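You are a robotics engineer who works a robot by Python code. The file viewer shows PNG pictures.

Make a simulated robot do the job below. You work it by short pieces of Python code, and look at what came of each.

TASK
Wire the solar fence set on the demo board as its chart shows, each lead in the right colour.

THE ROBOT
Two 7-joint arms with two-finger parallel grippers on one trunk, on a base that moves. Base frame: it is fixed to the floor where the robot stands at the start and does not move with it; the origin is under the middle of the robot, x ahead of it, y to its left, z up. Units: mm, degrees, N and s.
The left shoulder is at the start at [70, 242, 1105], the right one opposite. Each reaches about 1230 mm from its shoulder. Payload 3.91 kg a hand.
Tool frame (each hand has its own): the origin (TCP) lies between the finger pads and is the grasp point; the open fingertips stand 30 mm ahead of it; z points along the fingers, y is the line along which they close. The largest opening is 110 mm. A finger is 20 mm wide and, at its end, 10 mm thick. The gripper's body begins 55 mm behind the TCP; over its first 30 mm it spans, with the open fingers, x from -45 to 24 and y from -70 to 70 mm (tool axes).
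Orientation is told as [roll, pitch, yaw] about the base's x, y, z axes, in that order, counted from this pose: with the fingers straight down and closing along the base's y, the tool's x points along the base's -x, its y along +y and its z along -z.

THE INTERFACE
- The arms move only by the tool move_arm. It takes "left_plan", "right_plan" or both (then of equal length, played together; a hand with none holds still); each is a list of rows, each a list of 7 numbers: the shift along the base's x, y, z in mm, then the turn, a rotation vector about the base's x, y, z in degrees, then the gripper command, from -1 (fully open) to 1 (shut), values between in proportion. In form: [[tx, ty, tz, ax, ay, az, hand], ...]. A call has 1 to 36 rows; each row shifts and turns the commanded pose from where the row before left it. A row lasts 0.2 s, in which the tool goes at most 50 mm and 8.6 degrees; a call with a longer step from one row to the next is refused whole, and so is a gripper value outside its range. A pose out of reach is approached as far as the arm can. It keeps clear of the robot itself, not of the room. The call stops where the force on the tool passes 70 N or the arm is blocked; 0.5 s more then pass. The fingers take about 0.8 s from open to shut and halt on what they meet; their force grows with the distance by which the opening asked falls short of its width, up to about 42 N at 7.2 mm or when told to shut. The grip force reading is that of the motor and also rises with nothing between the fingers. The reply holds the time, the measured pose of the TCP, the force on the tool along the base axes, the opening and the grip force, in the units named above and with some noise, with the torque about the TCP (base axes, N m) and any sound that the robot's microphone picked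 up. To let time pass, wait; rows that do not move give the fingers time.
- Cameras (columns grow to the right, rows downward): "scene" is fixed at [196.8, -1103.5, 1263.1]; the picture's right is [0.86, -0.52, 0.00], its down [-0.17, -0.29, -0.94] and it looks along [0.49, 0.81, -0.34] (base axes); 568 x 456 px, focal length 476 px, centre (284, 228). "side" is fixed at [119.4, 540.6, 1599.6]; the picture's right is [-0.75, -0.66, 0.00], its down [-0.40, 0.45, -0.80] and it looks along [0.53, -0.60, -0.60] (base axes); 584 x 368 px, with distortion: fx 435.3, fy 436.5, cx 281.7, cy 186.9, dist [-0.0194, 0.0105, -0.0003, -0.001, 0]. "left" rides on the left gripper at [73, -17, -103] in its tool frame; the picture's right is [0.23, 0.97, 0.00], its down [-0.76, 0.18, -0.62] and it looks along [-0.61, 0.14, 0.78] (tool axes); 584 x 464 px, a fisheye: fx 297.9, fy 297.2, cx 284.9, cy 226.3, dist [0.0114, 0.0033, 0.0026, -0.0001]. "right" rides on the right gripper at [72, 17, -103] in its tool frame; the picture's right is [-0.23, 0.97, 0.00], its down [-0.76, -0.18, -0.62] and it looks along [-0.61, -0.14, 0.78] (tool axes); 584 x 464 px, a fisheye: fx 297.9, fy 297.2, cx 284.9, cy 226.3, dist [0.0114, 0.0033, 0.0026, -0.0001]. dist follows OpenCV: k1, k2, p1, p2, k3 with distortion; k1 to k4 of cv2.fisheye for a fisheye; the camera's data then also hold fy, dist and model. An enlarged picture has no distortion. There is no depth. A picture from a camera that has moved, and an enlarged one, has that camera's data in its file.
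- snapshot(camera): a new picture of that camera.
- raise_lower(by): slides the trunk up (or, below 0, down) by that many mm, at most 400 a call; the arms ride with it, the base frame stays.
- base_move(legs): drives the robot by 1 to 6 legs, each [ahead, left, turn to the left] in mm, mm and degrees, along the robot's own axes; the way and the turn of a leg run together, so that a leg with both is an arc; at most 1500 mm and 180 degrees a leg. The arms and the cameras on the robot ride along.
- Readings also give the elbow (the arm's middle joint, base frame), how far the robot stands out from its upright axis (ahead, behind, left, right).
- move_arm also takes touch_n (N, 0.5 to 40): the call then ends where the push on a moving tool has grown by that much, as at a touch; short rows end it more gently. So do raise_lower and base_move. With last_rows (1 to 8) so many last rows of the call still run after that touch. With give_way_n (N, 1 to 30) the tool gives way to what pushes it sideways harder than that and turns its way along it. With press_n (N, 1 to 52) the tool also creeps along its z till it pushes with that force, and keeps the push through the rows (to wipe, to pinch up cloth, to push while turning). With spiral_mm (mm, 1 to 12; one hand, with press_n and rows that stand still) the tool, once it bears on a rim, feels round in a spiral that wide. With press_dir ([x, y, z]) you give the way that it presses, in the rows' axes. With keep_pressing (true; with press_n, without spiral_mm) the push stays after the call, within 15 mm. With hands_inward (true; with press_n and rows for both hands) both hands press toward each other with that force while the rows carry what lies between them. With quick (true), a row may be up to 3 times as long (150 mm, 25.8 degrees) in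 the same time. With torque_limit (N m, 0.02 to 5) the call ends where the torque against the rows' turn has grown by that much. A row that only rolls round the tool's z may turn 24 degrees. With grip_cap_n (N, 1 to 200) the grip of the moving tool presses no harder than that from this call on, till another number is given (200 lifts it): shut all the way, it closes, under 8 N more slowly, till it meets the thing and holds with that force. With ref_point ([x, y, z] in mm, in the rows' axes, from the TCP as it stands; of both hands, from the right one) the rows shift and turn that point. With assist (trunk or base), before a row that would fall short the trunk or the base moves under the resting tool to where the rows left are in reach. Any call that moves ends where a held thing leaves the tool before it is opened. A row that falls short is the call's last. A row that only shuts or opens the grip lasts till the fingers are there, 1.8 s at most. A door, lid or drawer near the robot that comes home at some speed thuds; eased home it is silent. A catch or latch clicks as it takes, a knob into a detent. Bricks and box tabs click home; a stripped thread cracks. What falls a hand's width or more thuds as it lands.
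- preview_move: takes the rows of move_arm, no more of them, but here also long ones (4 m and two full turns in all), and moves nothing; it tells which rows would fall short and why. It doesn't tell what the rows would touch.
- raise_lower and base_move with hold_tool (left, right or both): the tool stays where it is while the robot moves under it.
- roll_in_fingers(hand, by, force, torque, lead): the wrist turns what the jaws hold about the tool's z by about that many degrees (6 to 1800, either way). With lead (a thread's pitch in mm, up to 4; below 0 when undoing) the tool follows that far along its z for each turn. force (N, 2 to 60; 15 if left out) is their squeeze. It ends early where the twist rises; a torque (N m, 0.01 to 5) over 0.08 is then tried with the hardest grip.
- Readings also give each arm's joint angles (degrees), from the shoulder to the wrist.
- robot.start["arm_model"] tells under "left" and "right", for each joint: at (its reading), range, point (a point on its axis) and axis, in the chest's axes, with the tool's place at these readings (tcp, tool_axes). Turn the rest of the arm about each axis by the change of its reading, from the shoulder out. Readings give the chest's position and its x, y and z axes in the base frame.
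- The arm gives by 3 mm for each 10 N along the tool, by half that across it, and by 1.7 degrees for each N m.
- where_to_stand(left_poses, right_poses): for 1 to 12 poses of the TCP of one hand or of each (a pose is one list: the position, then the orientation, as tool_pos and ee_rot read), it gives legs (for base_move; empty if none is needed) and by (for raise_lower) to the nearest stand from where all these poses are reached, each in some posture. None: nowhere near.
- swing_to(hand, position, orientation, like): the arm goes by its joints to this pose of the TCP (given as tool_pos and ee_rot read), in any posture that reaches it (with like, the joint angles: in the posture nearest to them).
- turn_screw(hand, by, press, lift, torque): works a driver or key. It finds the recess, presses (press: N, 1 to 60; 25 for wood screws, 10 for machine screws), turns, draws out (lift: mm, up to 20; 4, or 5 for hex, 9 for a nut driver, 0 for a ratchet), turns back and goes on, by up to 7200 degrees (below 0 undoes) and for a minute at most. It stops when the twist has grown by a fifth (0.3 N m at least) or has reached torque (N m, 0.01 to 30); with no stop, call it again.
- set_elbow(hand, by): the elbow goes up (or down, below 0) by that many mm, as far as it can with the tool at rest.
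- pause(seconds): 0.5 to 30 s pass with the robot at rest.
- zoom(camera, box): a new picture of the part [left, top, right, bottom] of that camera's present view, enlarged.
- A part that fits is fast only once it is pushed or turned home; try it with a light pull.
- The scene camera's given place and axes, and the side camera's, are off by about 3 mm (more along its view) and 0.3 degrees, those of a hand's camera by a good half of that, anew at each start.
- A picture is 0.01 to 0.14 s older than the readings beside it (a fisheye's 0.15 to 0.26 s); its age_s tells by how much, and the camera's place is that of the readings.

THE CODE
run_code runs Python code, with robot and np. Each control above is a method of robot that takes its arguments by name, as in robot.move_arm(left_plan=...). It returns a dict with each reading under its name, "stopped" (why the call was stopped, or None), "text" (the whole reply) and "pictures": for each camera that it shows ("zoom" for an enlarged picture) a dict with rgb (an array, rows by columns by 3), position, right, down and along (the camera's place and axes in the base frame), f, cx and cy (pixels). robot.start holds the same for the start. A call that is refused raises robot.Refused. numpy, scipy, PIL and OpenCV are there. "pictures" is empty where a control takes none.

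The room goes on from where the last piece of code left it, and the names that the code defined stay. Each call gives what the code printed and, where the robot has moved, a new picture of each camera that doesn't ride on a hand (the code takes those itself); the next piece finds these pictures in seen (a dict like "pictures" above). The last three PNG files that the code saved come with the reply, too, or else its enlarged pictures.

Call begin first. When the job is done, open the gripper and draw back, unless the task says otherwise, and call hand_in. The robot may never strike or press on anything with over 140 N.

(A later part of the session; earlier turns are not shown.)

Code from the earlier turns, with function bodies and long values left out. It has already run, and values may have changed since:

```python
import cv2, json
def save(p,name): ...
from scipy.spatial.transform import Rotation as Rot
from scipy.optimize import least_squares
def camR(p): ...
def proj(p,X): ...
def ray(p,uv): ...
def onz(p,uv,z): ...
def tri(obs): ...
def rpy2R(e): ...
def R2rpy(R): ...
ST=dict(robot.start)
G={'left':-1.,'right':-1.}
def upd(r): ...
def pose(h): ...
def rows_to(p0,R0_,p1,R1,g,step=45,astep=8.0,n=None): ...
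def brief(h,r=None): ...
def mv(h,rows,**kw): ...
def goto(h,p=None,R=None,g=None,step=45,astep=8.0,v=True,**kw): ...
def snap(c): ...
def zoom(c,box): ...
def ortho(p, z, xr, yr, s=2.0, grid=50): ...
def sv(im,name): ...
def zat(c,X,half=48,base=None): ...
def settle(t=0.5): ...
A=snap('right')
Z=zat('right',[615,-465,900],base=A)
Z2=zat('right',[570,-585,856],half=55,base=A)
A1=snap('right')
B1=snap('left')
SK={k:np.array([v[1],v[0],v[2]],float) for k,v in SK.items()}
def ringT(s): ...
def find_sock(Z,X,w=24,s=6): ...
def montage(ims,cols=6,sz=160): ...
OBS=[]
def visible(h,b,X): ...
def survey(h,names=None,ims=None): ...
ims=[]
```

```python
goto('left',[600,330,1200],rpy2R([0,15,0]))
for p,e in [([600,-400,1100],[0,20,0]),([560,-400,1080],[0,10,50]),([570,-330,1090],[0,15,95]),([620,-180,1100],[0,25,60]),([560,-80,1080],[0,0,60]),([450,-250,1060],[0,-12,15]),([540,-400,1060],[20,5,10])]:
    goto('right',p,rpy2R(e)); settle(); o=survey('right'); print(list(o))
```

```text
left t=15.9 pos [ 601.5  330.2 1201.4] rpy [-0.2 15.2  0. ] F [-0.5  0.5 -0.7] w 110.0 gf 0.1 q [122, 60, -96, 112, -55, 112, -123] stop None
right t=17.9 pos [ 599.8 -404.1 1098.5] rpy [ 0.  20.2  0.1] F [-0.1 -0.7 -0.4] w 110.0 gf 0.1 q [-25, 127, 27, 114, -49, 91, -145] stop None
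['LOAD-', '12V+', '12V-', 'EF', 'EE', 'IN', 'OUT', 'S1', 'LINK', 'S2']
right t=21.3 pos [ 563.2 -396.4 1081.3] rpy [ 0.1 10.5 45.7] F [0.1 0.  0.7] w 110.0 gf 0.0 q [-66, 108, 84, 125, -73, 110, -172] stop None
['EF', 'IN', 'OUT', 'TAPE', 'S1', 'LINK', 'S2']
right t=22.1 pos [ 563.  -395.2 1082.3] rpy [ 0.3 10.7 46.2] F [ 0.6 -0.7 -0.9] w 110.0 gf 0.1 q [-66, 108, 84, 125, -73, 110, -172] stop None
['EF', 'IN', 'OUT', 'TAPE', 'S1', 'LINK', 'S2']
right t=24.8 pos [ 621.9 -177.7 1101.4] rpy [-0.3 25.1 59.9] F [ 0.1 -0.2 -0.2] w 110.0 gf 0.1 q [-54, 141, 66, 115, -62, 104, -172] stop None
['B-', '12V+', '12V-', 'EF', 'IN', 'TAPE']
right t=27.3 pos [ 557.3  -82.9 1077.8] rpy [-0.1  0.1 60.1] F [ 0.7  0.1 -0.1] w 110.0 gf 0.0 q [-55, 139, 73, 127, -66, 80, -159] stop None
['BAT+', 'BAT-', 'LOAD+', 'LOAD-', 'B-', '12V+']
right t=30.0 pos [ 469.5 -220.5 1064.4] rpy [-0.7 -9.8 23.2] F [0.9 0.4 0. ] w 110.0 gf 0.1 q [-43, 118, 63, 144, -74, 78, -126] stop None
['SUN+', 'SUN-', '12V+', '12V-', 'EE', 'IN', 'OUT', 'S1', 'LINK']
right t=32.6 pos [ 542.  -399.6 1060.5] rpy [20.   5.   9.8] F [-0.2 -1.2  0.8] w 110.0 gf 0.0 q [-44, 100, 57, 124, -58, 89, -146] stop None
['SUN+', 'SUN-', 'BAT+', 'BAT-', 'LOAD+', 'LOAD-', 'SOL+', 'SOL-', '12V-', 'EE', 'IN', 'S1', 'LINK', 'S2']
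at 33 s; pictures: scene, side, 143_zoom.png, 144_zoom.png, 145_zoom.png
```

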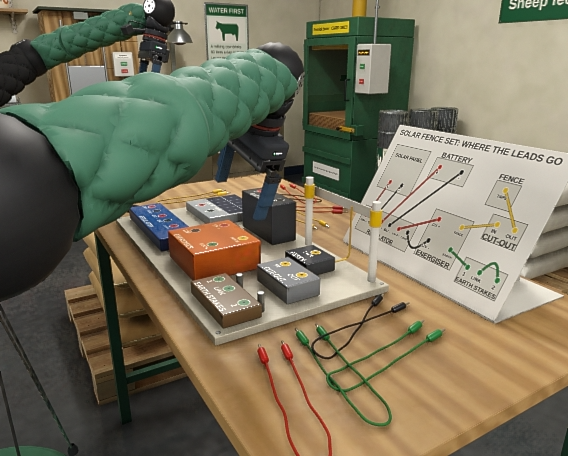

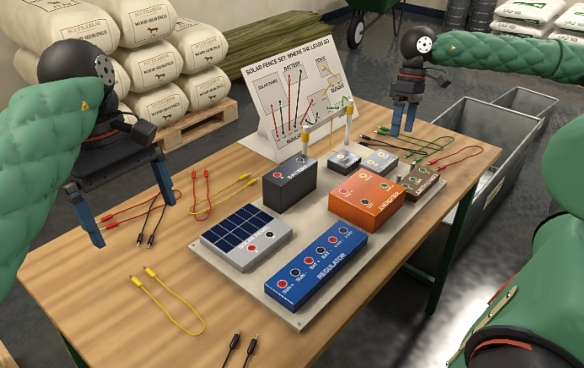

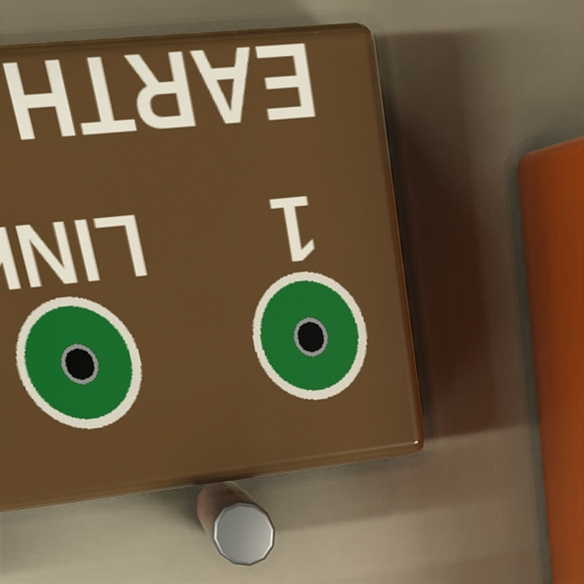

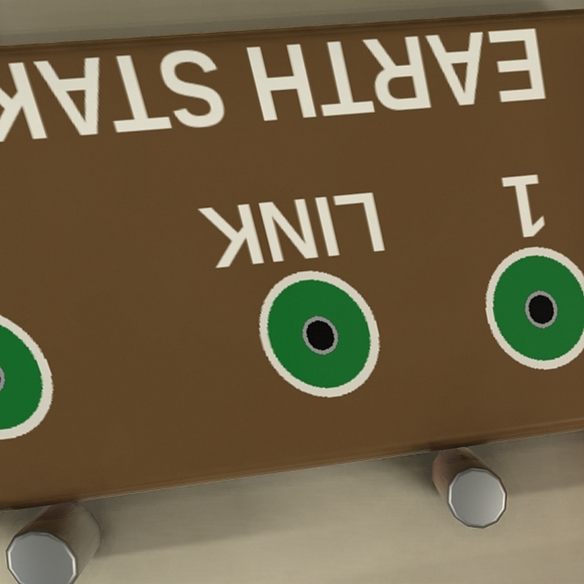

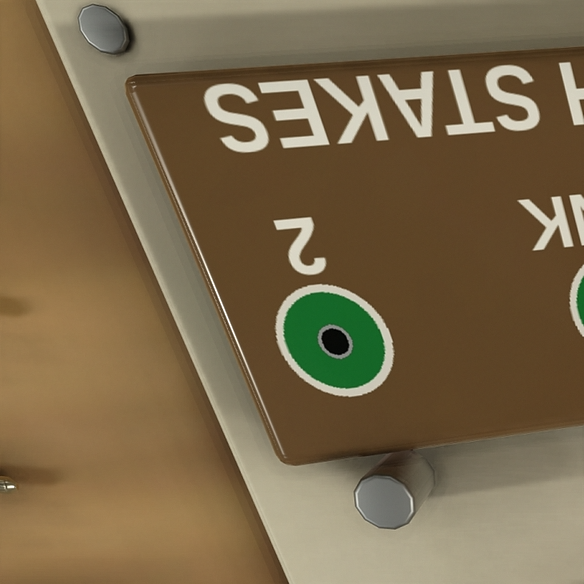

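```python
AM=robot.start['arm_model']
def chest(): return np.array(ST['chest position'],float), np.array(ST['chest axes'],float).T
def rodr(a,t):
    K=np.array([[0,-a[2],a[1]],[a[2],0,-a[0]],[-a[1],a[0],0]]); return np.eye(3)+np.sin(t)*K+(1-np.cos(t))*K@K
KM={h:dict(at=np.array(AM[h]['at']),pt=np.array(AM[h]['point']),ax=np.array(AM[h]['axis'])/np.linalg.norm(AM[h]['axis'],axis=1)[:,None],tcp=np.array(AM[h]['tcp']),T=Rot.from_matrix(np.array(AM[h]['tool_axes']).T).as_matrix(),rng=np.array(AM[h]['range'])) for h in AM}
def fk(h,q,ch=None):
    m=KM[h]; cp,cR=ch or chest(); R=cR.copy(); t=cp.copy(); pts=[];axs=[]
    for i in range(7):
        pts.append(R@m['pt'][i]+t); axs.append(R@m['ax'][i])
        Ri=rodr(m['ax'][i],np.radians(q[i]-m['at'][i])); t=t+R@(m['pt'][i]-Ri@m['pt'][i]); R=R@Ri
    return R@m['tcp']+t,R@m['T'],np.array(pts),np.array(axs)
def ik(h,p,R,q0,ch=None,it=60,marg=2):
    q=np.array(q0,float); lo=KM[h]['rng'][:,0]+marg; hi=KM[h]['rng'][:,1]-marg; q=np.clip(q,lo,hi)
    for i in range(it):
        P,Q,pts,axs=fk(h,q,ch); e=np.r_[p-P,Rot.from_matrix(R@Q.T).as_rotvec()*200]
        if np.linalg.norm(e)<0.3: break
        J=np.r_[np.cross(axs,P-pts).T,axs.T*200]; act=np.ones(7,bool)
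        for _ in range(3):
            Ja=J*act; dq=np.degrees(Ja.T@np.linalg.solve(Ja@Ja.T+100*np.eye(6),e))
            bad=((q<=lo+1e-6)&(dq<0))|((q>=hi-1e-6)&(dq>0))
            if not bad.any(): break
            act&=~bad
        mx=np.abs(dq).max(); q=np.clip(q+dq*min(1,15/max(mx,1e-9)),lo,hi)
    return q,np.linalg.norm(e)
for h in('left','right'):
    P,Q,pts,axs=fk(h,ST[h+'_joint angles']); print(P,pose(h)[0],R2rpy(Q),ST[h+'_ee_rot'],pts[3],ST[h+'_elbow'])
goto('right',[560,-480,1200],rpy2R([0,10,0]))
for p,e in [([600,60,1100],[0,20,0]),([600,-60,1100],[0,20,-45]),([560,-150,1100],[0,10,-60]),([640,-100,1130],[0,25,20]),([560,20,1070],[0,5,50]),([500,20,1060],[-20,-5,-10]),([600,-230,1130],[0,10,-20])]:
    goto('left',p,rpy2R(e)); settle(); o=survey('left'); print(list(o))
sv(np.zeros((8,8,3),np.uint8),'a.png')
```

```text
[ 593.66  331.1  1207.48] [ 601.5  328.8 1201.5] [-0.07 14.76  0.09] [-0.1, 15.2, 0.0] [ 325.23  695.85 1259.16] [324.7, 691.6, 1260.8]
[ 534.23 -397.68 1068.05] [ 541.5 -399.5 1060.9] [19.95  4.32  9.86] [20.1, 4.8, 9.8] [ 170.32 -768.44 1181.34] [168.9, -770.3, 1177.8]
right t=34.5 pos [ 559.7 -478.7 1196.7] rpy [ 0.3 10.   0.1] F [ 0.3 -0.1  0.1] w 110.0 gf 0.0 q [-35, 106, 60, 114, -61, 113, -139] stop None
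left t=37.1 pos [ 599.9   62.1 1096.7] rpy [-0.1 20.  -0.3] F [-0.3  0.3  0.4] w 110.0 gf 0.0 q [114, 37, -98, 113, -51, 93, -105] stop None
['SUN+', 'SUN-', 'BAT+', 'BAT-', 'LOAD+', 'LOAD-', 'SOL+']
left t=39.4 pos [ 601.   -60.6 1101.5] rpy [ -0.2  19.9 -45.2] F [ 1.1 -0.2  0.9] w 110.0 gf 0.0 q [111, 20, -93, 106, -58, 104, -139] stop None
['SUN+', 'SUN-', 'BAT+', 'BAT-', 'LOAD+', 'SOL+', 'SOL-']
left t=41.1 pos [ 560.  -150.1 1097.6] rpy [  0.1  10.1 -59.7] F [ 0.1  0.7 -0.6] w 110.0 gf 0.1 q [110, 13, -89, 108, -65, 97, -144] stop None
['BAT-', 'LOAD+', 'LOAD-', '12V+', '12V-']
left t=45.0 pos [ 641.8  -98.6 1133.9] rpy [-0.1 24.9 19.9] F [-1.   0.1 -0.6] w 110.0 gf 0.0 q [114, 22, -97, 98, -43, 86, -86] stop None
['SUN+', 'SUN-', 'BAT+', 'BAT-', 'LOAD+', 'LOAD-', 'SOL+', 'SOL-', 'B+', '12V+', '12V-', 'EF', 'IN', 'TAPE']
left t=47.0 pos [ 556.3   21.5 1068.1] rpy [-0.2  5.3 49.8] F [-0.2 -0.2  0.2] w 110.0 gf 0.1 q [126, 34, -109, 124, -61, 72, -49] stop None
['SUN+', 'SUN-', 'BAT+', 'BAT-']
left t=49.5 pos [ 500.7   19.8 1059.9] rpy [-20.1  -5.4 -10. ] F [-0.1  0.3  0.5] w 110.0 gf 0.1 q [117, 43, -100, 135, -71, 62, -101] stop None
['SUN+', 'SUN-', 'BAT+', 'BAT-', 'LOAD+', 'LOAD-', 'SOL-', '12V-', 'EF', 'EE', 'IN', 'OUT', 'LINK', 'S2']
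left t=52.1 pos [ 602.8 -233.3 1132.1] rpy [  0.   10.3 -20. ] F [ 0.4  0.3 -0.4] w 110.0 gf 0.0 q [118, 5, -97, 94, -53, 88, -115] stop None
['SUN+', 'SUN-', 'BAT+', 'BAT-', 'LOAD+', 'LOAD-', 'SOL+', 'SOL-', 'B-', '12V+', '12V-', 'EF', 'EE', 'S1', 'LINK', 'S2']
at 53 s; pictures: scene, side, a.png
```

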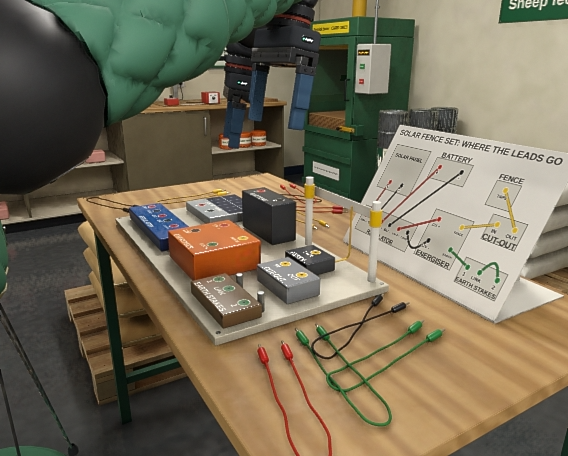

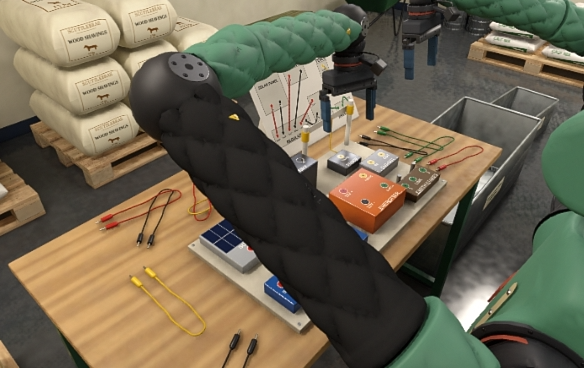

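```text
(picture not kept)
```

```python
def ba(sp=0.3,sr=0.05):
    names=sorted({o['k'] for o in OBS}); views=sorted({(o['h'],o['view']) for o in OBS})
    ki=np.array([names.index(o['k']) for o in OBS]); vi=np.array([views.index((o['h'],o['view'])) for o in OBS]); hi=np.array([o['h']=='right' for o in OBS]).astype(int)
    pos=np.array([o['pos'] for o in OBS]); Rs=np.array([o['R'] for o in OBS]); D=np.array([o['d'] for o in OBS]); rad=np.array([o['rad'] for o in OBS])
    nk=len(names); nv=len(views)
    def res(x,full=False):
        M=x[:12].reshape(2,6); X=x[12:12+3*nk].reshape(-1,3); V=x[12+3*nk:].reshape(-1,6)
        c=np.einsum('nij,nj->ni',Rs,X[ki]-pos)-M[hi,:3]-V[vi,:3]
        c=Rot.from_rotvec(np.radians(M[hi,3:]+V[vi,3:])).apply(c)
        n=np.linalg.norm(c,axis=1); e=(c/n[:,None]-D)*n[:,None]
        if full: return e
        return np.r_[(e/0.1).ravel(),(V[:,:3]/sp).ravel(),(V[:,3:]/sr).ravel(),(M[:,:3]/2.5).ravel(),(M[:,3:]/0.25).ravel()]
    x0=np.r_[np.zeros(12),np.concatenate([SK[k] for k in names]),np.zeros(6*nv)]
    f=least_squares(res,x0,loss='soft_l1',f_scale=2)
    x=f.x; e=res(x,True); sd=np.sqrt(np.diag(np.linalg.inv(f.jac.T@f.jac)))
    print('rms',np.sqrt((e**2).sum(1).mean()),'max',np.linalg.norm(e,axis=1).max())
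    print('mount',x[:12].reshape(2,6),'\nsd',sd[:12].reshape(2,6))
    print('views',x[12+3*nk:].reshape(-1,6))
    return x[:12].reshape(2,6),{k:x[12+3*i:15+3*i] for i,k in enumerate(names)},{k:sd[12+3*i:15+3*i] for i,k in enumerate(names)}
M,SKn,SD=ba()
for k in SK: print(k,SKn[k],SD[k],sum(o['k']==k for o in OBS))
```

```text
rms 0.05124047900895575 max 0.13112680719099518
mount [[-1.86  0.32  2.12 -0.14 -0.11 -0.07]
 [ 2.04 -0.7   4.47 -0.11  0.22  0.  ]] 
sd [[0.35 0.43 0.59 0.06 0.05 0.05]
 [0.37 0.43 0.61 0.05 0.05 0.05]]
views [[ 0.43  0.43 -0.04  0.09 -0.07  0.03]
 [ 0.1   0.02 -0.69 -0.05  0.02 -0.  ]
 [ 0.06 -0.06 -0.33 -0.02  0.   -0.04]
 [ 0.1   0.81 -0.67  0.03 -0.02  0.01]
 [ 0.25 -0.17  0.67 -0.01  0.01  0.01]
 [ 0.02 -0.32 -0.07 -0.04 -0.02  0.02]
 [-0.55 -0.5   0.79 -0.07 -0.01 -0.04]
 [-0.79  0.04  0.54  0.08  0.08 -0.  ]
 [ 0.48 -0.19  0.2  -0.04 -0.03 -0.02]
 [-0.84  0.16  0.12 -0.    0.05 -0.02]
 [-0.14  0.84 -1.37  0.04 -0.    0.06]
 [ 0.21  0.12  0.24  0.02 -0.01 -0.07]
 [-0.04  0.38 -0.66  0.04 -0.01 -0.02]
 [-0.16 -0.29  0.63  0.01  0.01 -0.04]
 [ 0.47 -0.13 -0.53 -0.05 -0.01  0.05]
 [-0.11 -1.03  0.76 -0.03  0.01  0.05]]
SUN+ [517.95  95.24 894.72] [0.29 0.34 0.6 ] 10
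SUN- [517.77  53.39 894.78] [0.27 0.31 0.58] 10
BAT+ [517.51   7.32 894.8 ] [0.25 0.28 0.57] 10
BAT- [517.29 -34.65 894.82] [0.24 0.27 0.56] 11
LOAD+ [517.05 -80.41 894.81] [0.23 0.26 0.55] 10
LOAD- [ 516.81 -122.46  894.79] [0.23 0.26 0.54] 10
SOL+ [642.58  59.6  889.61] [0.31 0.33 0.6 ] 7
SOL- [642.26  -0.36 889.66] [0.29 0.3  0.57] 7
B+ [ 717.74 -120.83  982.85] [ 5577752.61    92279.65 17018334.18] 1
B- [ 724.65 -210.42  959.55] [0.44 0.34 0.72] 3
12V+ [ 584.19 -214.87  924.82] [0.25 0.28 0.54] 9
12V- [ 519.5  -214.48  924.9 ] [0.24 0.27 0.53] 10
EF [ 583.72 -304.67  924.87] [0.28 0.32 0.56] 8
EE [ 519.02 -304.36  924.97] [0.28 0.31 0.55] 6
IN [ 620.04 -406.79  899.94] [0.35 0.4  0.59] 9
OUT [ 619.74 -462.64  899.99] [0.38 0.45 0.62] 5
TAPE [ 707.05 -380.25  894.88] [0.38 0.42 0.61] 5
S1 [ 495.37 -384.1   890.12] [0.32 0.37 0.58] 7
LINK [ 495.13 -426.04  890.14] [0.35 0.4  0.59] 8
S2 [ 494.8  -483.94  890.17] [0.38 0.45 0.62] 7
at 53 s; pictures: none, as the robot has not moved
```

```python
SK.update(SKn); SK['B+']=SK['B-']+np.array([0.5,90,0])
MC={'left':M[0].copy(),'right':M[1].copy()}
def fix(p,h):
    if h not in MC: return p
    R=camR(p); U,_,Vt=np.linalg.svd(R); R=U@Vt; q=dict(p); q['raw']=(np.array(p['position']),R)
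    q['position']=np.array(p['position'])+MC[h][:3]@R; R2=Rot.from_rotvec(np.radians(MC[h][3:])).as_matrix()@R
    q['right'],q['down'],q['along']=R2; return q
def snap(c): return fix(robot.snapshot(camera=c)['pictures'][c],c)
def zoom(c,box): return fix(robot.zoom(camera=c,box=[int(round(b)) for b in box])['pictures']['zoom'],c)
goto('left',[600,-180,1200],rpy2R([0,-15,-20])); settle()
B=snap('left'); Z=zoom('left',[90,60,400,260]); sv(Z['rgb'][::-1,::-1],'a.png')
goto('left',[700,50,1220],rpy2R([0,10,0]),v=False)
goto('left',[900,60,1220],rpy2R([0,10,0])); settle()
BF=snap('left'); sv(ortho(BF,855,(700,1200),(-350,460),1.3),'b.png')
```

```text
left t=54.1 pos [ 598.4 -180.  1199.7] rpy [  0.2 -14.9 -19.9] F [-0.3 -0.1  0.3] w 110.0 gf 0.1 q [127, 14, -96, 107, -69, 78, -109] stop None
left t=57.8 pos [ 902.7   60.3 1219.2] rpy [-0.2 10.2  0. ] F [0.3 1.1 0.9] w 110.0 gf 0.0 q [117, 18, -104, 63, -58, 104, -136] stop None
at 58 s; pictures: scene, side, a.png, b.png
```

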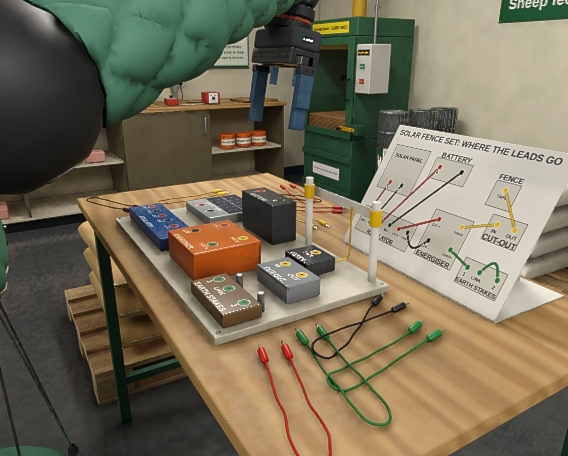

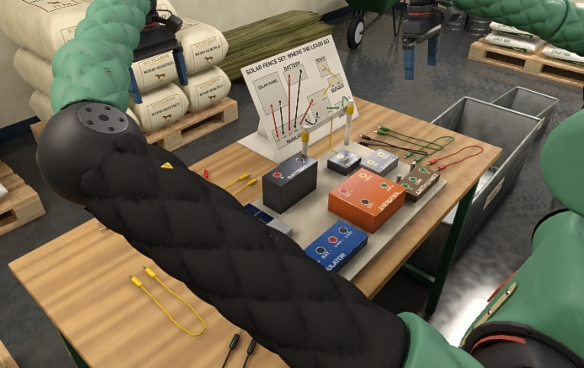

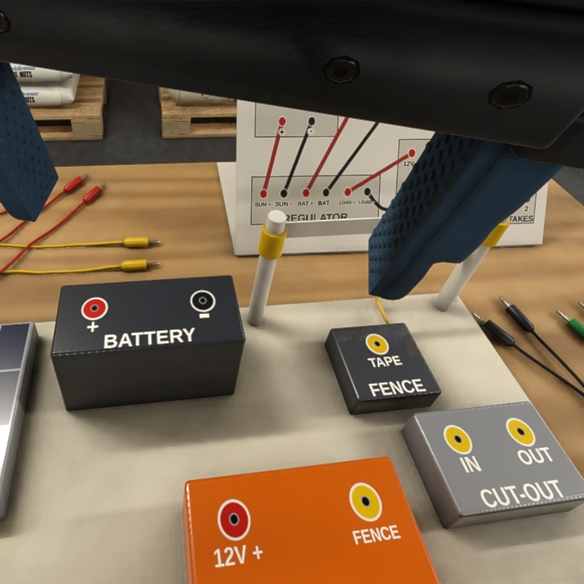

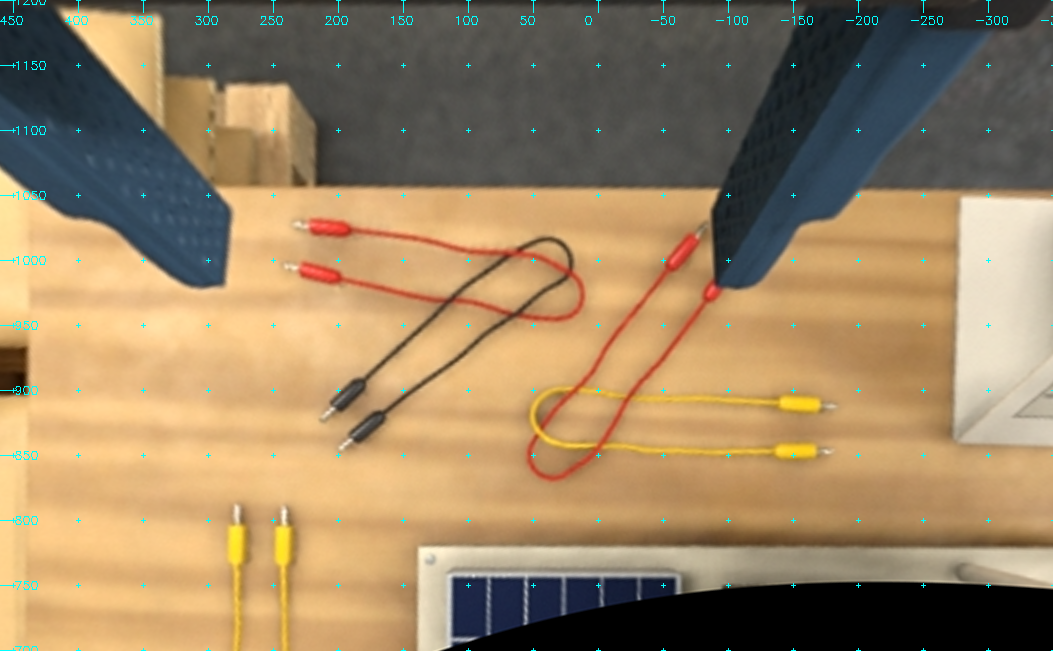

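```python
UP=np.array([0,0,1.]); AT=33.
def hv(d): return np.array([np.cos(np.radians(d)),np.sin(np.radians(d)),0])
def Rpick(hd,a=AT):
    a=np.radians(a); u=hv(hd); z=np.cos(a)*u-np.sin(a)*UP; x=np.sin(a)*u+np.cos(a)*UP; return np.c_[x,np.cross(z,x),z]
def Rins(hd,a=AT):
    a=np.radians(a); w=hv(hd); z=-np.cos(a)*UP+np.sin(a)*w; x=-np.sin(a)*UP-np.cos(a)*w; return np.c_[x,np.cross(z,x),z]
rng=np.random.default_rng(0)
def sols(h,p,R,n=40,dz=0,base=(0,0)):
    cp,cR=chest(); ch=(cp+[base[0],base[1],dz],cR); out=[]; lo,hi=KM[h]['rng'].T
    for i in range(n):
        q,e=ik(h,np.array(p,float),R,lo+(hi-lo)*rng.random(7),ch)
        if e<0.5:
            m=np.min(np.minimum(q-lo,hi-q)); out.append((m,q,fk(h,q,ch)[2][3]))
    out.sort(key=lambda t:-t[0]); return out
def show(h,p,R,k=3,**kw):
    s=[x for x in sols(h,p,R,**kw) if x[2][2]>980]
    print(h,p,R2rpy(R),len(s))
    for m,q,e in s[:k]: print('   m%.0f'%m,np.round(q).astype(int).tolist(),np.round(e))
show('left',[760,260,880],Rpick(0)); show('left',[760,260,880],Rpick(0),dz=150)
show('left',[610,-463,935],Rins(-20));show('left',[610,-463,935],Rins(-40),dz=150); show('right',[610,-463,935],Rins(20)); show('right',[610,-463,935],Rins(20),dz=150)
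show('left',[505,50,935],Rins(-20));show('right',[505,50,935],Rins(30))
show('right',[700,-645,880],Rpick(0)); show('right',[500,-600,880],Rpick(80)); show('left',[500,240,880],Rpick(-65)); show('left',[860,-130,880],Rpick(-90)); show('right',[990,190,880],Rpick(80)); show('left',[990,-60,880],Rpick(-40))
```

```text
left [760, 260, 880] [  0.  57. 180.] 5
   m4 [-62, 131, 40, 126, -160, 56, 110] [ 411.  636. 1254.]
   m4 [-61, 131, 39, 126, -160, 56, 111] [ 413.  632. 1261.]
   m3 [121, 47, -144, 126, -161, 55, 113] [ 417.  623. 1275.]
left [760, 260, 880] [  0.  57. 180.] 7
   m25 [48, 56, -72, 119, 7, -62, -103] [ 323.  672. 1044.]
   m25 [70, 57, -99, 119, 6, -61, -88] [ 373.  677. 1141.]
   m23 [91, 53, -124, 119, 6, -59, -73] [ 424.  653. 1238.]
left [610, -463, 935] [  0. -33. -20.] 8
   m8 [85, -15, -86, 88, 52, -90, 81] [ 583.   67. 1058.]
   m8 [78, -15, -81, 88, -135, 95, -103] [ 574.   61. 1006.]
   m8 [99, -15, -99, 88, 66, -76, 89] [ 577.   61. 1182.]
left [610, -463, 935] [  0. -33. -40.] 8
   m11 [81, -12, -99, 88, 51, -68, 69] [ 587.   95. 1169.]
   m11 [60, -12, -80, 88, 33, -83, 52] [526.  95. 997.]
   m11 [83, -12, -101, 88, -128, 67, -110] [ 588.   94. 1180.]
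right [610, -463, 935] [ -0. -33.  20.] 19
   m14 [90, 91, -91, 130, 77, -58, 23] [ 103. -785. 1103.]
   m14 [99, 91, -100, 130, 77, -58, 23] [ 103. -785. 1102.]
   m14 [-33, 89, 32, 130, 77, -59, 23] [ 103. -785. 1093.]
right [610, -463, 935] [ -0. -33.  20.] 29
   m17 [34, 87, -53, 127, 61, -46, 28] [ 121. -783. 1221.]
   m17 [-7, 76, -4, 127, 61, -58, 20] [  91. -767. 1112.]
   m17 [72, 88, -92, 127, 61, -44, 29] [ 126. -783. 1234.]
left [505, 50, 935] [  0. -33. -20.] 0
right [505, 50, 935] [  0. -33.  30.] 7
   m3 [105, 28, -105, 141, 58, -72, 91] [ 552. -465. 1225.]
   m3 [136, 12, -132, 141, 55, -43, 114] [ 463. -329. 1470.]
   m3 [92, 30, -93, 141, -124, 83, -96] [ 559. -481. 1117.]
right [700, -645, 880] [  0.  57. 180.] 17
   m30 [96, 94, -109, 114, 45, -28, -133] [  72. -786. 1091.]
   m29 [-19, 118, -18, 114, -17, -18, -47] [ 184. -727. 1325.]
   m29 [92, 94, -105, 114, -135, 28, 48] [  73. -786. 1094.]
right [500, -600, 880] [   0.   57. -100.] 25
   m35 [42, 104, -65, 109, -23, 63, -103] [  17. -777. 1190.]
   m35 [19, 109, -49, 109, -14, 61, -112] [  48. -766. 1249.]
   m35 [64, 103, -83, 109, -29, 66, -97] [  -1. -780. 1144.]
left [500, 240, 880] [  0.  57. 115.] 0
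left [860, -130, 880] [ 0. 57. 90.] 8
   m42 [91, 24, -105, 84, -37, 34, -63] [ 581.  427. 1104.]
   m42 [80, 25, -88, 84, 122, -42, 129] [ 570.  436. 1018.]
   m39 [82, 25, -91, 84, 125, -40, 127] [ 572.  436. 1032.]
right [990, 190, 880] [   0.   57. -100.] 11
   m34 [82, 11, -90, 59, -53, 41, -53] [ 604. -314. 1031.]
   m34 [77, 11, -78, 59, -67, 46, -49] [ 597. -309.  985.]
   m4 [106, -1, -143, 59, 34, 35, -100] [ 600. -217. 1222.]
left [990, -60, 880] [ -0.  57. 140.] 13
   m39 [89, 25, -101, 83, -125, 27, 42] [ 577.  437. 1086.]
   m39 [83, 26, -92, 83, -125, 31, 35] [ 571.  442. 1040.]
   m38 [75, 25, -81, 83, -126, 38, 28] [561. 438. 982.]
at 58 s; pictures: none, as the robot has not moved
```

```python
goto('left',[700,250,1250],rpy2R([0,0,0]))
goto('right',[420,-700,1250],rpy2R([0,0,-60]))
goto('right',[250,-800,1250],rpy2R([0,0,-130]))
goto('right',[150,-800,1250],rpy2R([0,-10,-200])); settle()
A=snap('right'); sv(A['rgb'][::-1,::-1],'a.png'); sv(ortho(A,0,(-1200,800),(-1400,600),0.4,grid=200),'b.png')
```

```text
left t=60.8 pos [ 700.5  251.8 1249.6] rpy [ 0.   0.1 -0.2] F [-0.2 -0.5  0. ] w 110.0 gf 0.1 q [129, 49, -104, 103, -62, 100, -127] stop None
right t=63.7 pos [ 416.7 -701.9 1250.8] rpy [  0.2  -0.2 -59.9] F [ 0.8 -0.6  0.5] w 110.0 gf 0.1 q [38, 124, -24, 109, -59, 98, -116] stop None
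right t=66.0 pos [ 251.8 -800.4 1250.3] rpy [  -0.2    0.4 -130.2] F [-0.9 -0.1 -0.6] w 110.0 gf 0.0 q [51, 139, -45, 108, -57, 95, -68] stop None
right t=68.2 pos [ 150.7 -798.1 1250.2] rpy [ -0.3 -10.1 160.2] F [0.4 0.3 1. ] w 110.0 gf 0.1 q [53, 146, -50, 109, -57, 104, -6] stop None
at 69 s; pictures: scene, side, a.png, b.png
```

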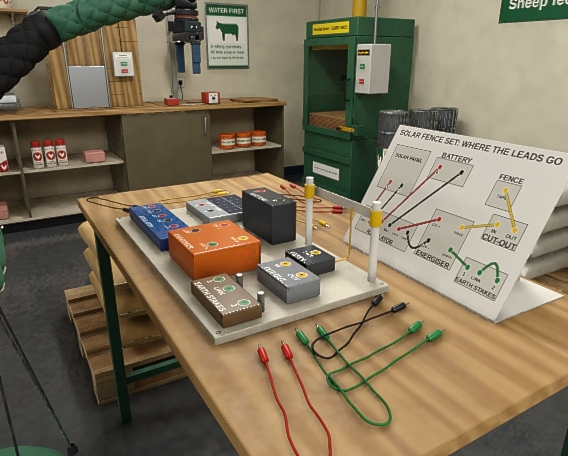

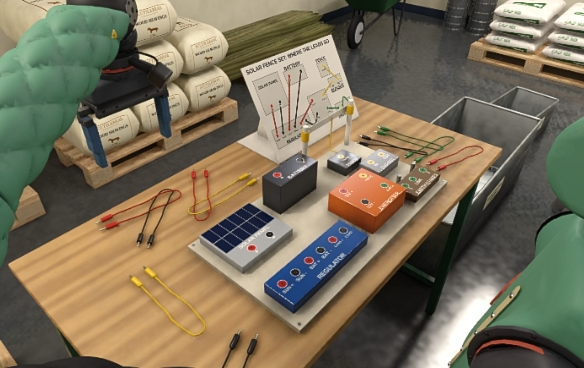

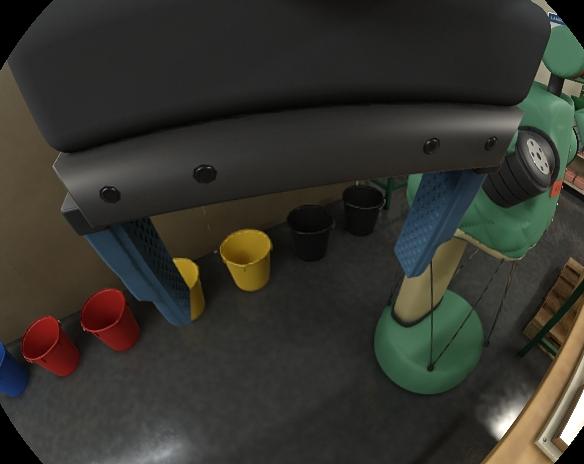

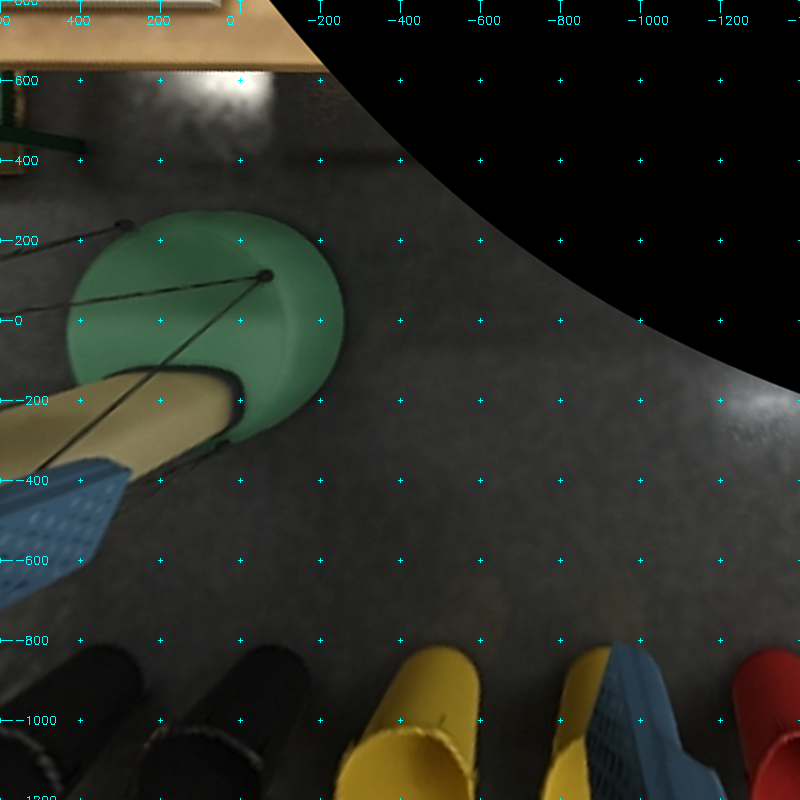

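```python
def best(h,p,R,q0,ch,emin=1040):
    # search along the elbow's swivel from the seed
    out=None; lo,hi=KM[h]['rng'].T
    for d in (0,-25,25,-50,50):
        q=np.array(q0,float); q[0]+=d; q[2]-=d
        q,e=ik(h,np.array(p,float),R,q,ch)
        if e<0.5:
            el=fk(h,q,ch)[2][3]; m=np.min(np.minimum(q-lo,hi-q))
            if el[2]>emin and (out is None or m>out[0]): out=(m,q,el)
    return out
QI={'left':[70,30,-90,110,50,-60,70],'right':[70,50,-90,110,50,-60,60]}
QP={'left':[70,40,-99,100,6,-40,-88],'right':[70,70,-90,100,6,-30,-90]}
cp,cR=chest()
for b in [(-150,-150,100),(-220,-150,100),(-220,-150,220),(-220,-50,160),(-300,-150,160)]:
    ch=(cp+np.array(b),cR); print(b); s=''
    for h,ks,hd in(('left',['TAPE','EF','EE','LINK','BAT+','SUN+','LOAD-'],-25),('right',['OUT','S2','B+','SOL+','12V-'],25)):
        for k in ks:
            o=best(h,SK[k]+[-10,0,40],Rins(hd),QI[h],ch); s+=' %s:%s'%(k,'--' if o is None else int(o[0]))
    print(s); s=''
    for h,p,hd in (('left',[760,260,880],0),('left',[500,240,880],-65),('left',[860,-130,880],-90),('left',[990,-60,880],-40),('right',[990,190,880],80),('right',[700,-645,880],0),('right',[500,-600,880],80)):
        o=best(h,p,Rpick(hd),QP[h],ch); s+=' %s:%s'%(p[:2],'--' if o is None else int(o[0]))
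    print(s)
```

```text
(-150, -150, 100)
 TAPE:31 EF:35 EE:28 LINK:29 BAT+:14 SUN+:14 LOAD-:17 OUT:28 S2:13 B+:46 SOL+:35 12V-:15
 [760, 260]:45 [500, 240]:3 [860, -130]:27 [990, -60]:12 [990, 190]:-- [700, -645]:41 [500, -600]:40
(-220, -150, 100)
 TAPE:28 EF:41 EE:36 LINK:29 BAT+:23 SUN+:23 LOAD-:26 OUT:38 S2:22 B+:47 SOL+:33 12V-:24
 [760, 260]:54 [500, 240]:8 [860, -130]:15 [990, -60]:-- [990, 190]:-- [700, -645]:50 [500, -600]:40
(-220, -150, 220)
 TAPE:27 EF:40 EE:39 LINK:29 BAT+:27 SUN+:27 LOAD-:30 OUT:42 S2:27 B+:46 SOL+:32 12V-:28
 [760, 260]:61 [500, 240]:35 [860, -130]:-- [990, -60]:-- [990, 190]:-- [700, -645]:58 [500, -600]:49
(-220, -50, 160)
 TAPE:17 EF:30 EE:31 LINK:18 BAT+:27 SUN+:25 LOAD-:32 OUT:43 S2:28 B+:54 SOL+:43 12V-:24
 [760, 260]:57 [500, 240]:22 [860, -130]:-- [990, -60]:-- [990, 190]:-- [700, -645]:47 [500, -600]:54
(-300, -150, 160)
 TAPE:22 EF:38 EE:40 LINK:28 BAT+:35 SUN+:35 LOAD-:38 OUT:51 S2:34 B+:41 SOL+:29 12V-:36
 [760, 260]:51 [500, 240]:27 [860, -130]:-- [990, -60]:-- [990, 190]:-- [700, -645]:48 [500, -600]:33
at 69 s; pictures: none, as the robot has not moved
```

```python
goto('right',[250,-800,1250],rpy2R([0,0,-130]),v=False)
goto('right',[450,-650,1250],rpy2R([0,0,-60]))
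upd(robot.raise_lower(by=130)); r=upd(robot.base_move(legs=[[-220,-150,0]])); print(r['text'])
for h,p,hd in (('left',[560,150,1300],-20),('right',[560,-560,1300],20)):
    q,e=ik(h,np.array(p,float),Rins(hd,55),QI[h]); print(np.round(q),e,fk(h,q)[2][3])
    try:
        r=upd(robot.swing_to(hand=h,position=p,orientation=R2rpy(Rins(hd,55)).tolist(),like=q.tolist())); brief(h); print(ST[h+'_elbow'])
    except robot.Refused as ex: print('refused',ex)
```

```text
right t=73.4 pos [ 450.2 -647.9 1247.1] rpy [  0.1   0.6 -59.8] F [-0.2  0.  -0.7] w 110.0 gf 0.1 q [33, 119, -15, 112, -59, 100, -108] stop None
time: 78.0
left_tool_pos: [476.9, 99.9, 1382.1]
left_ee_rot: [0.2, -0.2, -0.2]
left_wrist_force: [-0.4, -0.4, -0.2]
left_wrist_torque: [0.01, -0.02, 0.02]
left_grip_width: 110.0
left_grasp_force: 0.0
left_joint angles: [129.5, 48.8, -104.1, 102.8, -61.9, 99.9, -126.8]
left_elbow: [151.9, 475.9, 1473.3]
right_tool_pos: [228.4, -798.3, 1378.9]
right_ee_rot: [0.3, 0.5, -60.0]
right_wrist_force: [-0.7, 0.4, 1.3]
right_wrist_torque: [0.01, -0.03, 0.03]
right_grip_width: 110.0
right_grasp_force: 0.2
right_joint angles: [33.5, 119.3, -14.7, 111.5, -58.5, 99.9, -108.1]
right_elbow: [-261.3, -868.2, 1465.7]
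trunk travel left (down, up): [-677.0, 263.0]
robot x, y, heading: [-219.0, -147.3, 0.1]
stands out: [756.0, 270.0, 713.0, 812.0]
chest position: [-214.8, -150.9, 1231.4]
chest axes: [[1.0, -0.0016, -0.0041], [0.0016, 1.0, 0.0025], [0.0041, -0.0025, 1.0]]
[ 96.  65. -77. 118.  69. -60.  39.] 0.0007103242844932073 [ 103.38  570.21 1268.85]
left t=83.4 pos [ 558.9  148.8 1300.1] rpy [ -0.1 -55.  -19.7] F [ 1.1 -0.1  0.1] w 110.0 gf 0.2 q [108, 67, -90, 119, 71, -56, 41] stop None
[85.8, 577.0, 1306.5]
[ 94.  74. -75. 113.  78. -56.  25.] 0.12271399207057716 [  32.42 -898.87 1255.53]
right t=91.4 pos [ 560.1 -560.8 1300.4] rpy [ -0.2 -55.1  20.1] F [0.  0.6 0. ] w 110.0 gf 0.0 q [130, 74, -115, 115, 82, -46, 28] stop None
[0.9, -899.1, 1338.0]
at 91 s; pictures: scene, side
```

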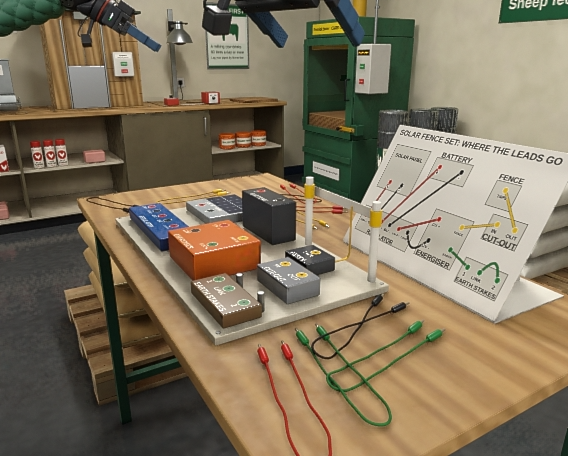

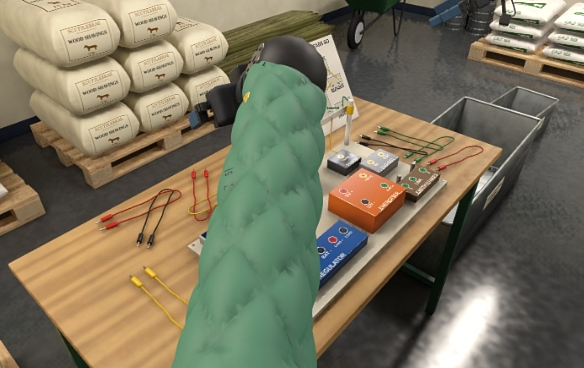

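```python
def twist_rows(h,p1,R1,g=None,sign=None,step=40,astep=7.5):
    p0,R0_=pose(h); g=G[h] if g is None else g; p1=np.array(p1,float)
    z0,z1=R0_[:,2],R1[:,2]; c=np.cross(z0,z1); an=np.arctan2(np.linalg.norm(c),z0@z1); sw=c/max(np.linalg.norm(c),1e-9)*an
    T=(Rot.from_rotvec(sw).as_matrix()@R0_).T@R1; tw=np.arctan2(T[1,0],T[0,0])
    if sign is not None and tw*sign<0: tw+=sign*2*np.pi
    n=max(1,int(np.ceil(np.linalg.norm(p1-p0)/step)),int(np.ceil(np.degrees(np.hypot(an,tw))/astep)))
    rows=[]; Rp=R0_
    for i in range(1,n+1):
        Ri=Rot.from_rotvec(sw*i/n).as_matrix()@R0_@Rot.from_rotvec([0,0,tw*i/n]).as_matrix()
        rows.append([*map(float,(p1-p0)/n),*map(float,Rot.from_matrix(Ri@Rp.T).as_rotvec(degrees=True)),float(g)]); Rp=Ri
    return rows
def play(h,rows,v=True,**kw):
    while rows:
        r=mv(h,rows[:36],**kw); rows=rows[36:]
        if r['stopped']: break
    if v: brief(h)
    return r
TOPICK={'left':1,'right':-1}
rows=twist_rows('left',[720,260,1080],Rpick(0,45),sign=TOPICK['left']); print(len(rows))
print(robot.preview_move(left_plan=rows[:36])['text'])
play('left',rows); print(ST['left_elbow'])
def calib_fixed(c):
    b=snap(c); uv=[];X=[];ims=[]
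    for k in SK:
        Z=zat(c,SK[k],half=40,base=b); P,sc,inl,rad,im=find_sock(Z,SK[k]); ims.append(('%s %.2f %.2f'%(k,sc,inl),im))
        if sc>0.25 and inl>0.5:
            d=(P-Z['position'])@camR(b).T; uv.append(d/np.linalg.norm(d)); X.append(SK[k])
    return b,np.array(uv),np.array(X),ims
CF={c:calib_fixed(c) for c in('scene','side')}
sv(montage(CF['scene'][3]+CF['side'][3],10,110),'a.png')
```

```text
23
every row is in reach
left t=97.2 pos [ 718.4  258.8 1080.6] rpy [ -0.3  45.1 179.8] F [-0.7  0.2  0.3] w 110.0 gf 0.1 q [109, 57, -117, 98, 61, -45, -123] stop None
[162.6, 526.6, 1325.1]
at 97 s; pictures: scene, side, a.png
```

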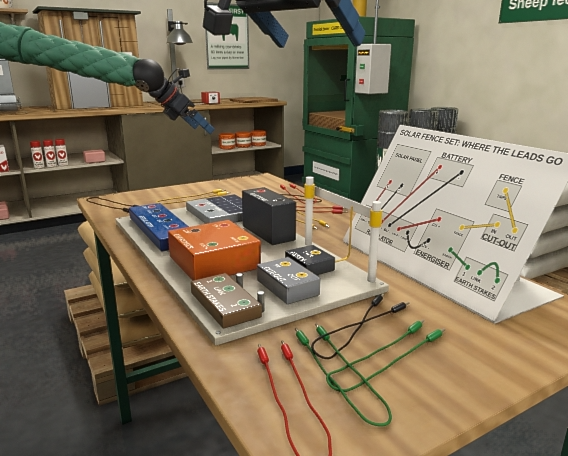

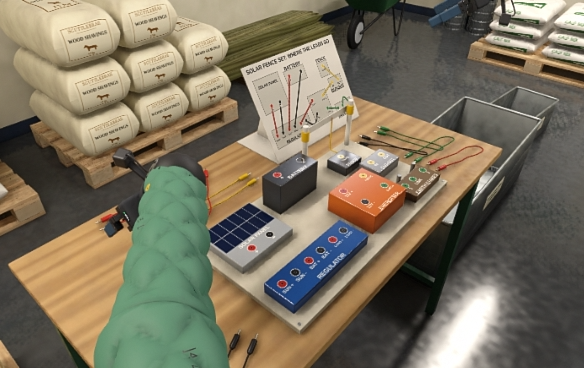

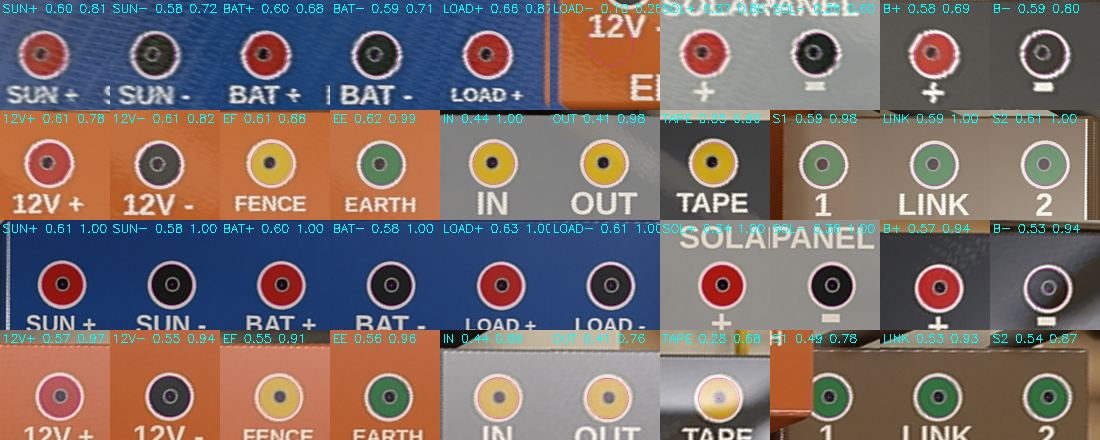

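```python
for c in CF:
    b,D,X,_=CF[c]; R=camR(b)
    def res(m):
        q=Rot.from_rotvec(np.radians(m[3:])).apply((X-b['position'])@R.T-m[:3]); n=np.linalg.norm(q,axis=1)[:,None]
        return np.r_[((q/n-D)*n/0.2).ravel(),m[:3]/5,m[3:]/0.4]
    f=least_squares(res,np.zeros(6),loss='soft_l1'); print(c,f.x,np.sqrt(np.mean(f.fun[:-6]**2)*3)*0.2); MC[c]=f.x
settle()
def check_socks(h,names):
    b=snap(h); out={}
    for k in names:
        if not visible(h,b,SK[k]): continue
        Z=zat(h,SK[k],base=b); P,sc,inl,rad,im=find_sock(Z,SK[k],w=18)
        if sc>0.3 and inl>0.7: out[k]=P-SK[k]; print(k,P-SK[k],round(rad,2))
    return out
check_socks('left',SK)
B=snap('left'); sv(B,'a.png')
Z=zat('left',[785,260,855],base=B); sv(ortho(Z,855.5,(740,830),(215,305),8,grid=10),'b.png')
```

```text
scene [-1.85  0.3   3.33  0.01 -0.1   0.09] 0.26528776416802224
side [-3.24  1.33 -1.84 -0.13  0.12  0.02] 0.18313781044747396
at 98 s; pictures: scene, side, a.png, b.png
```

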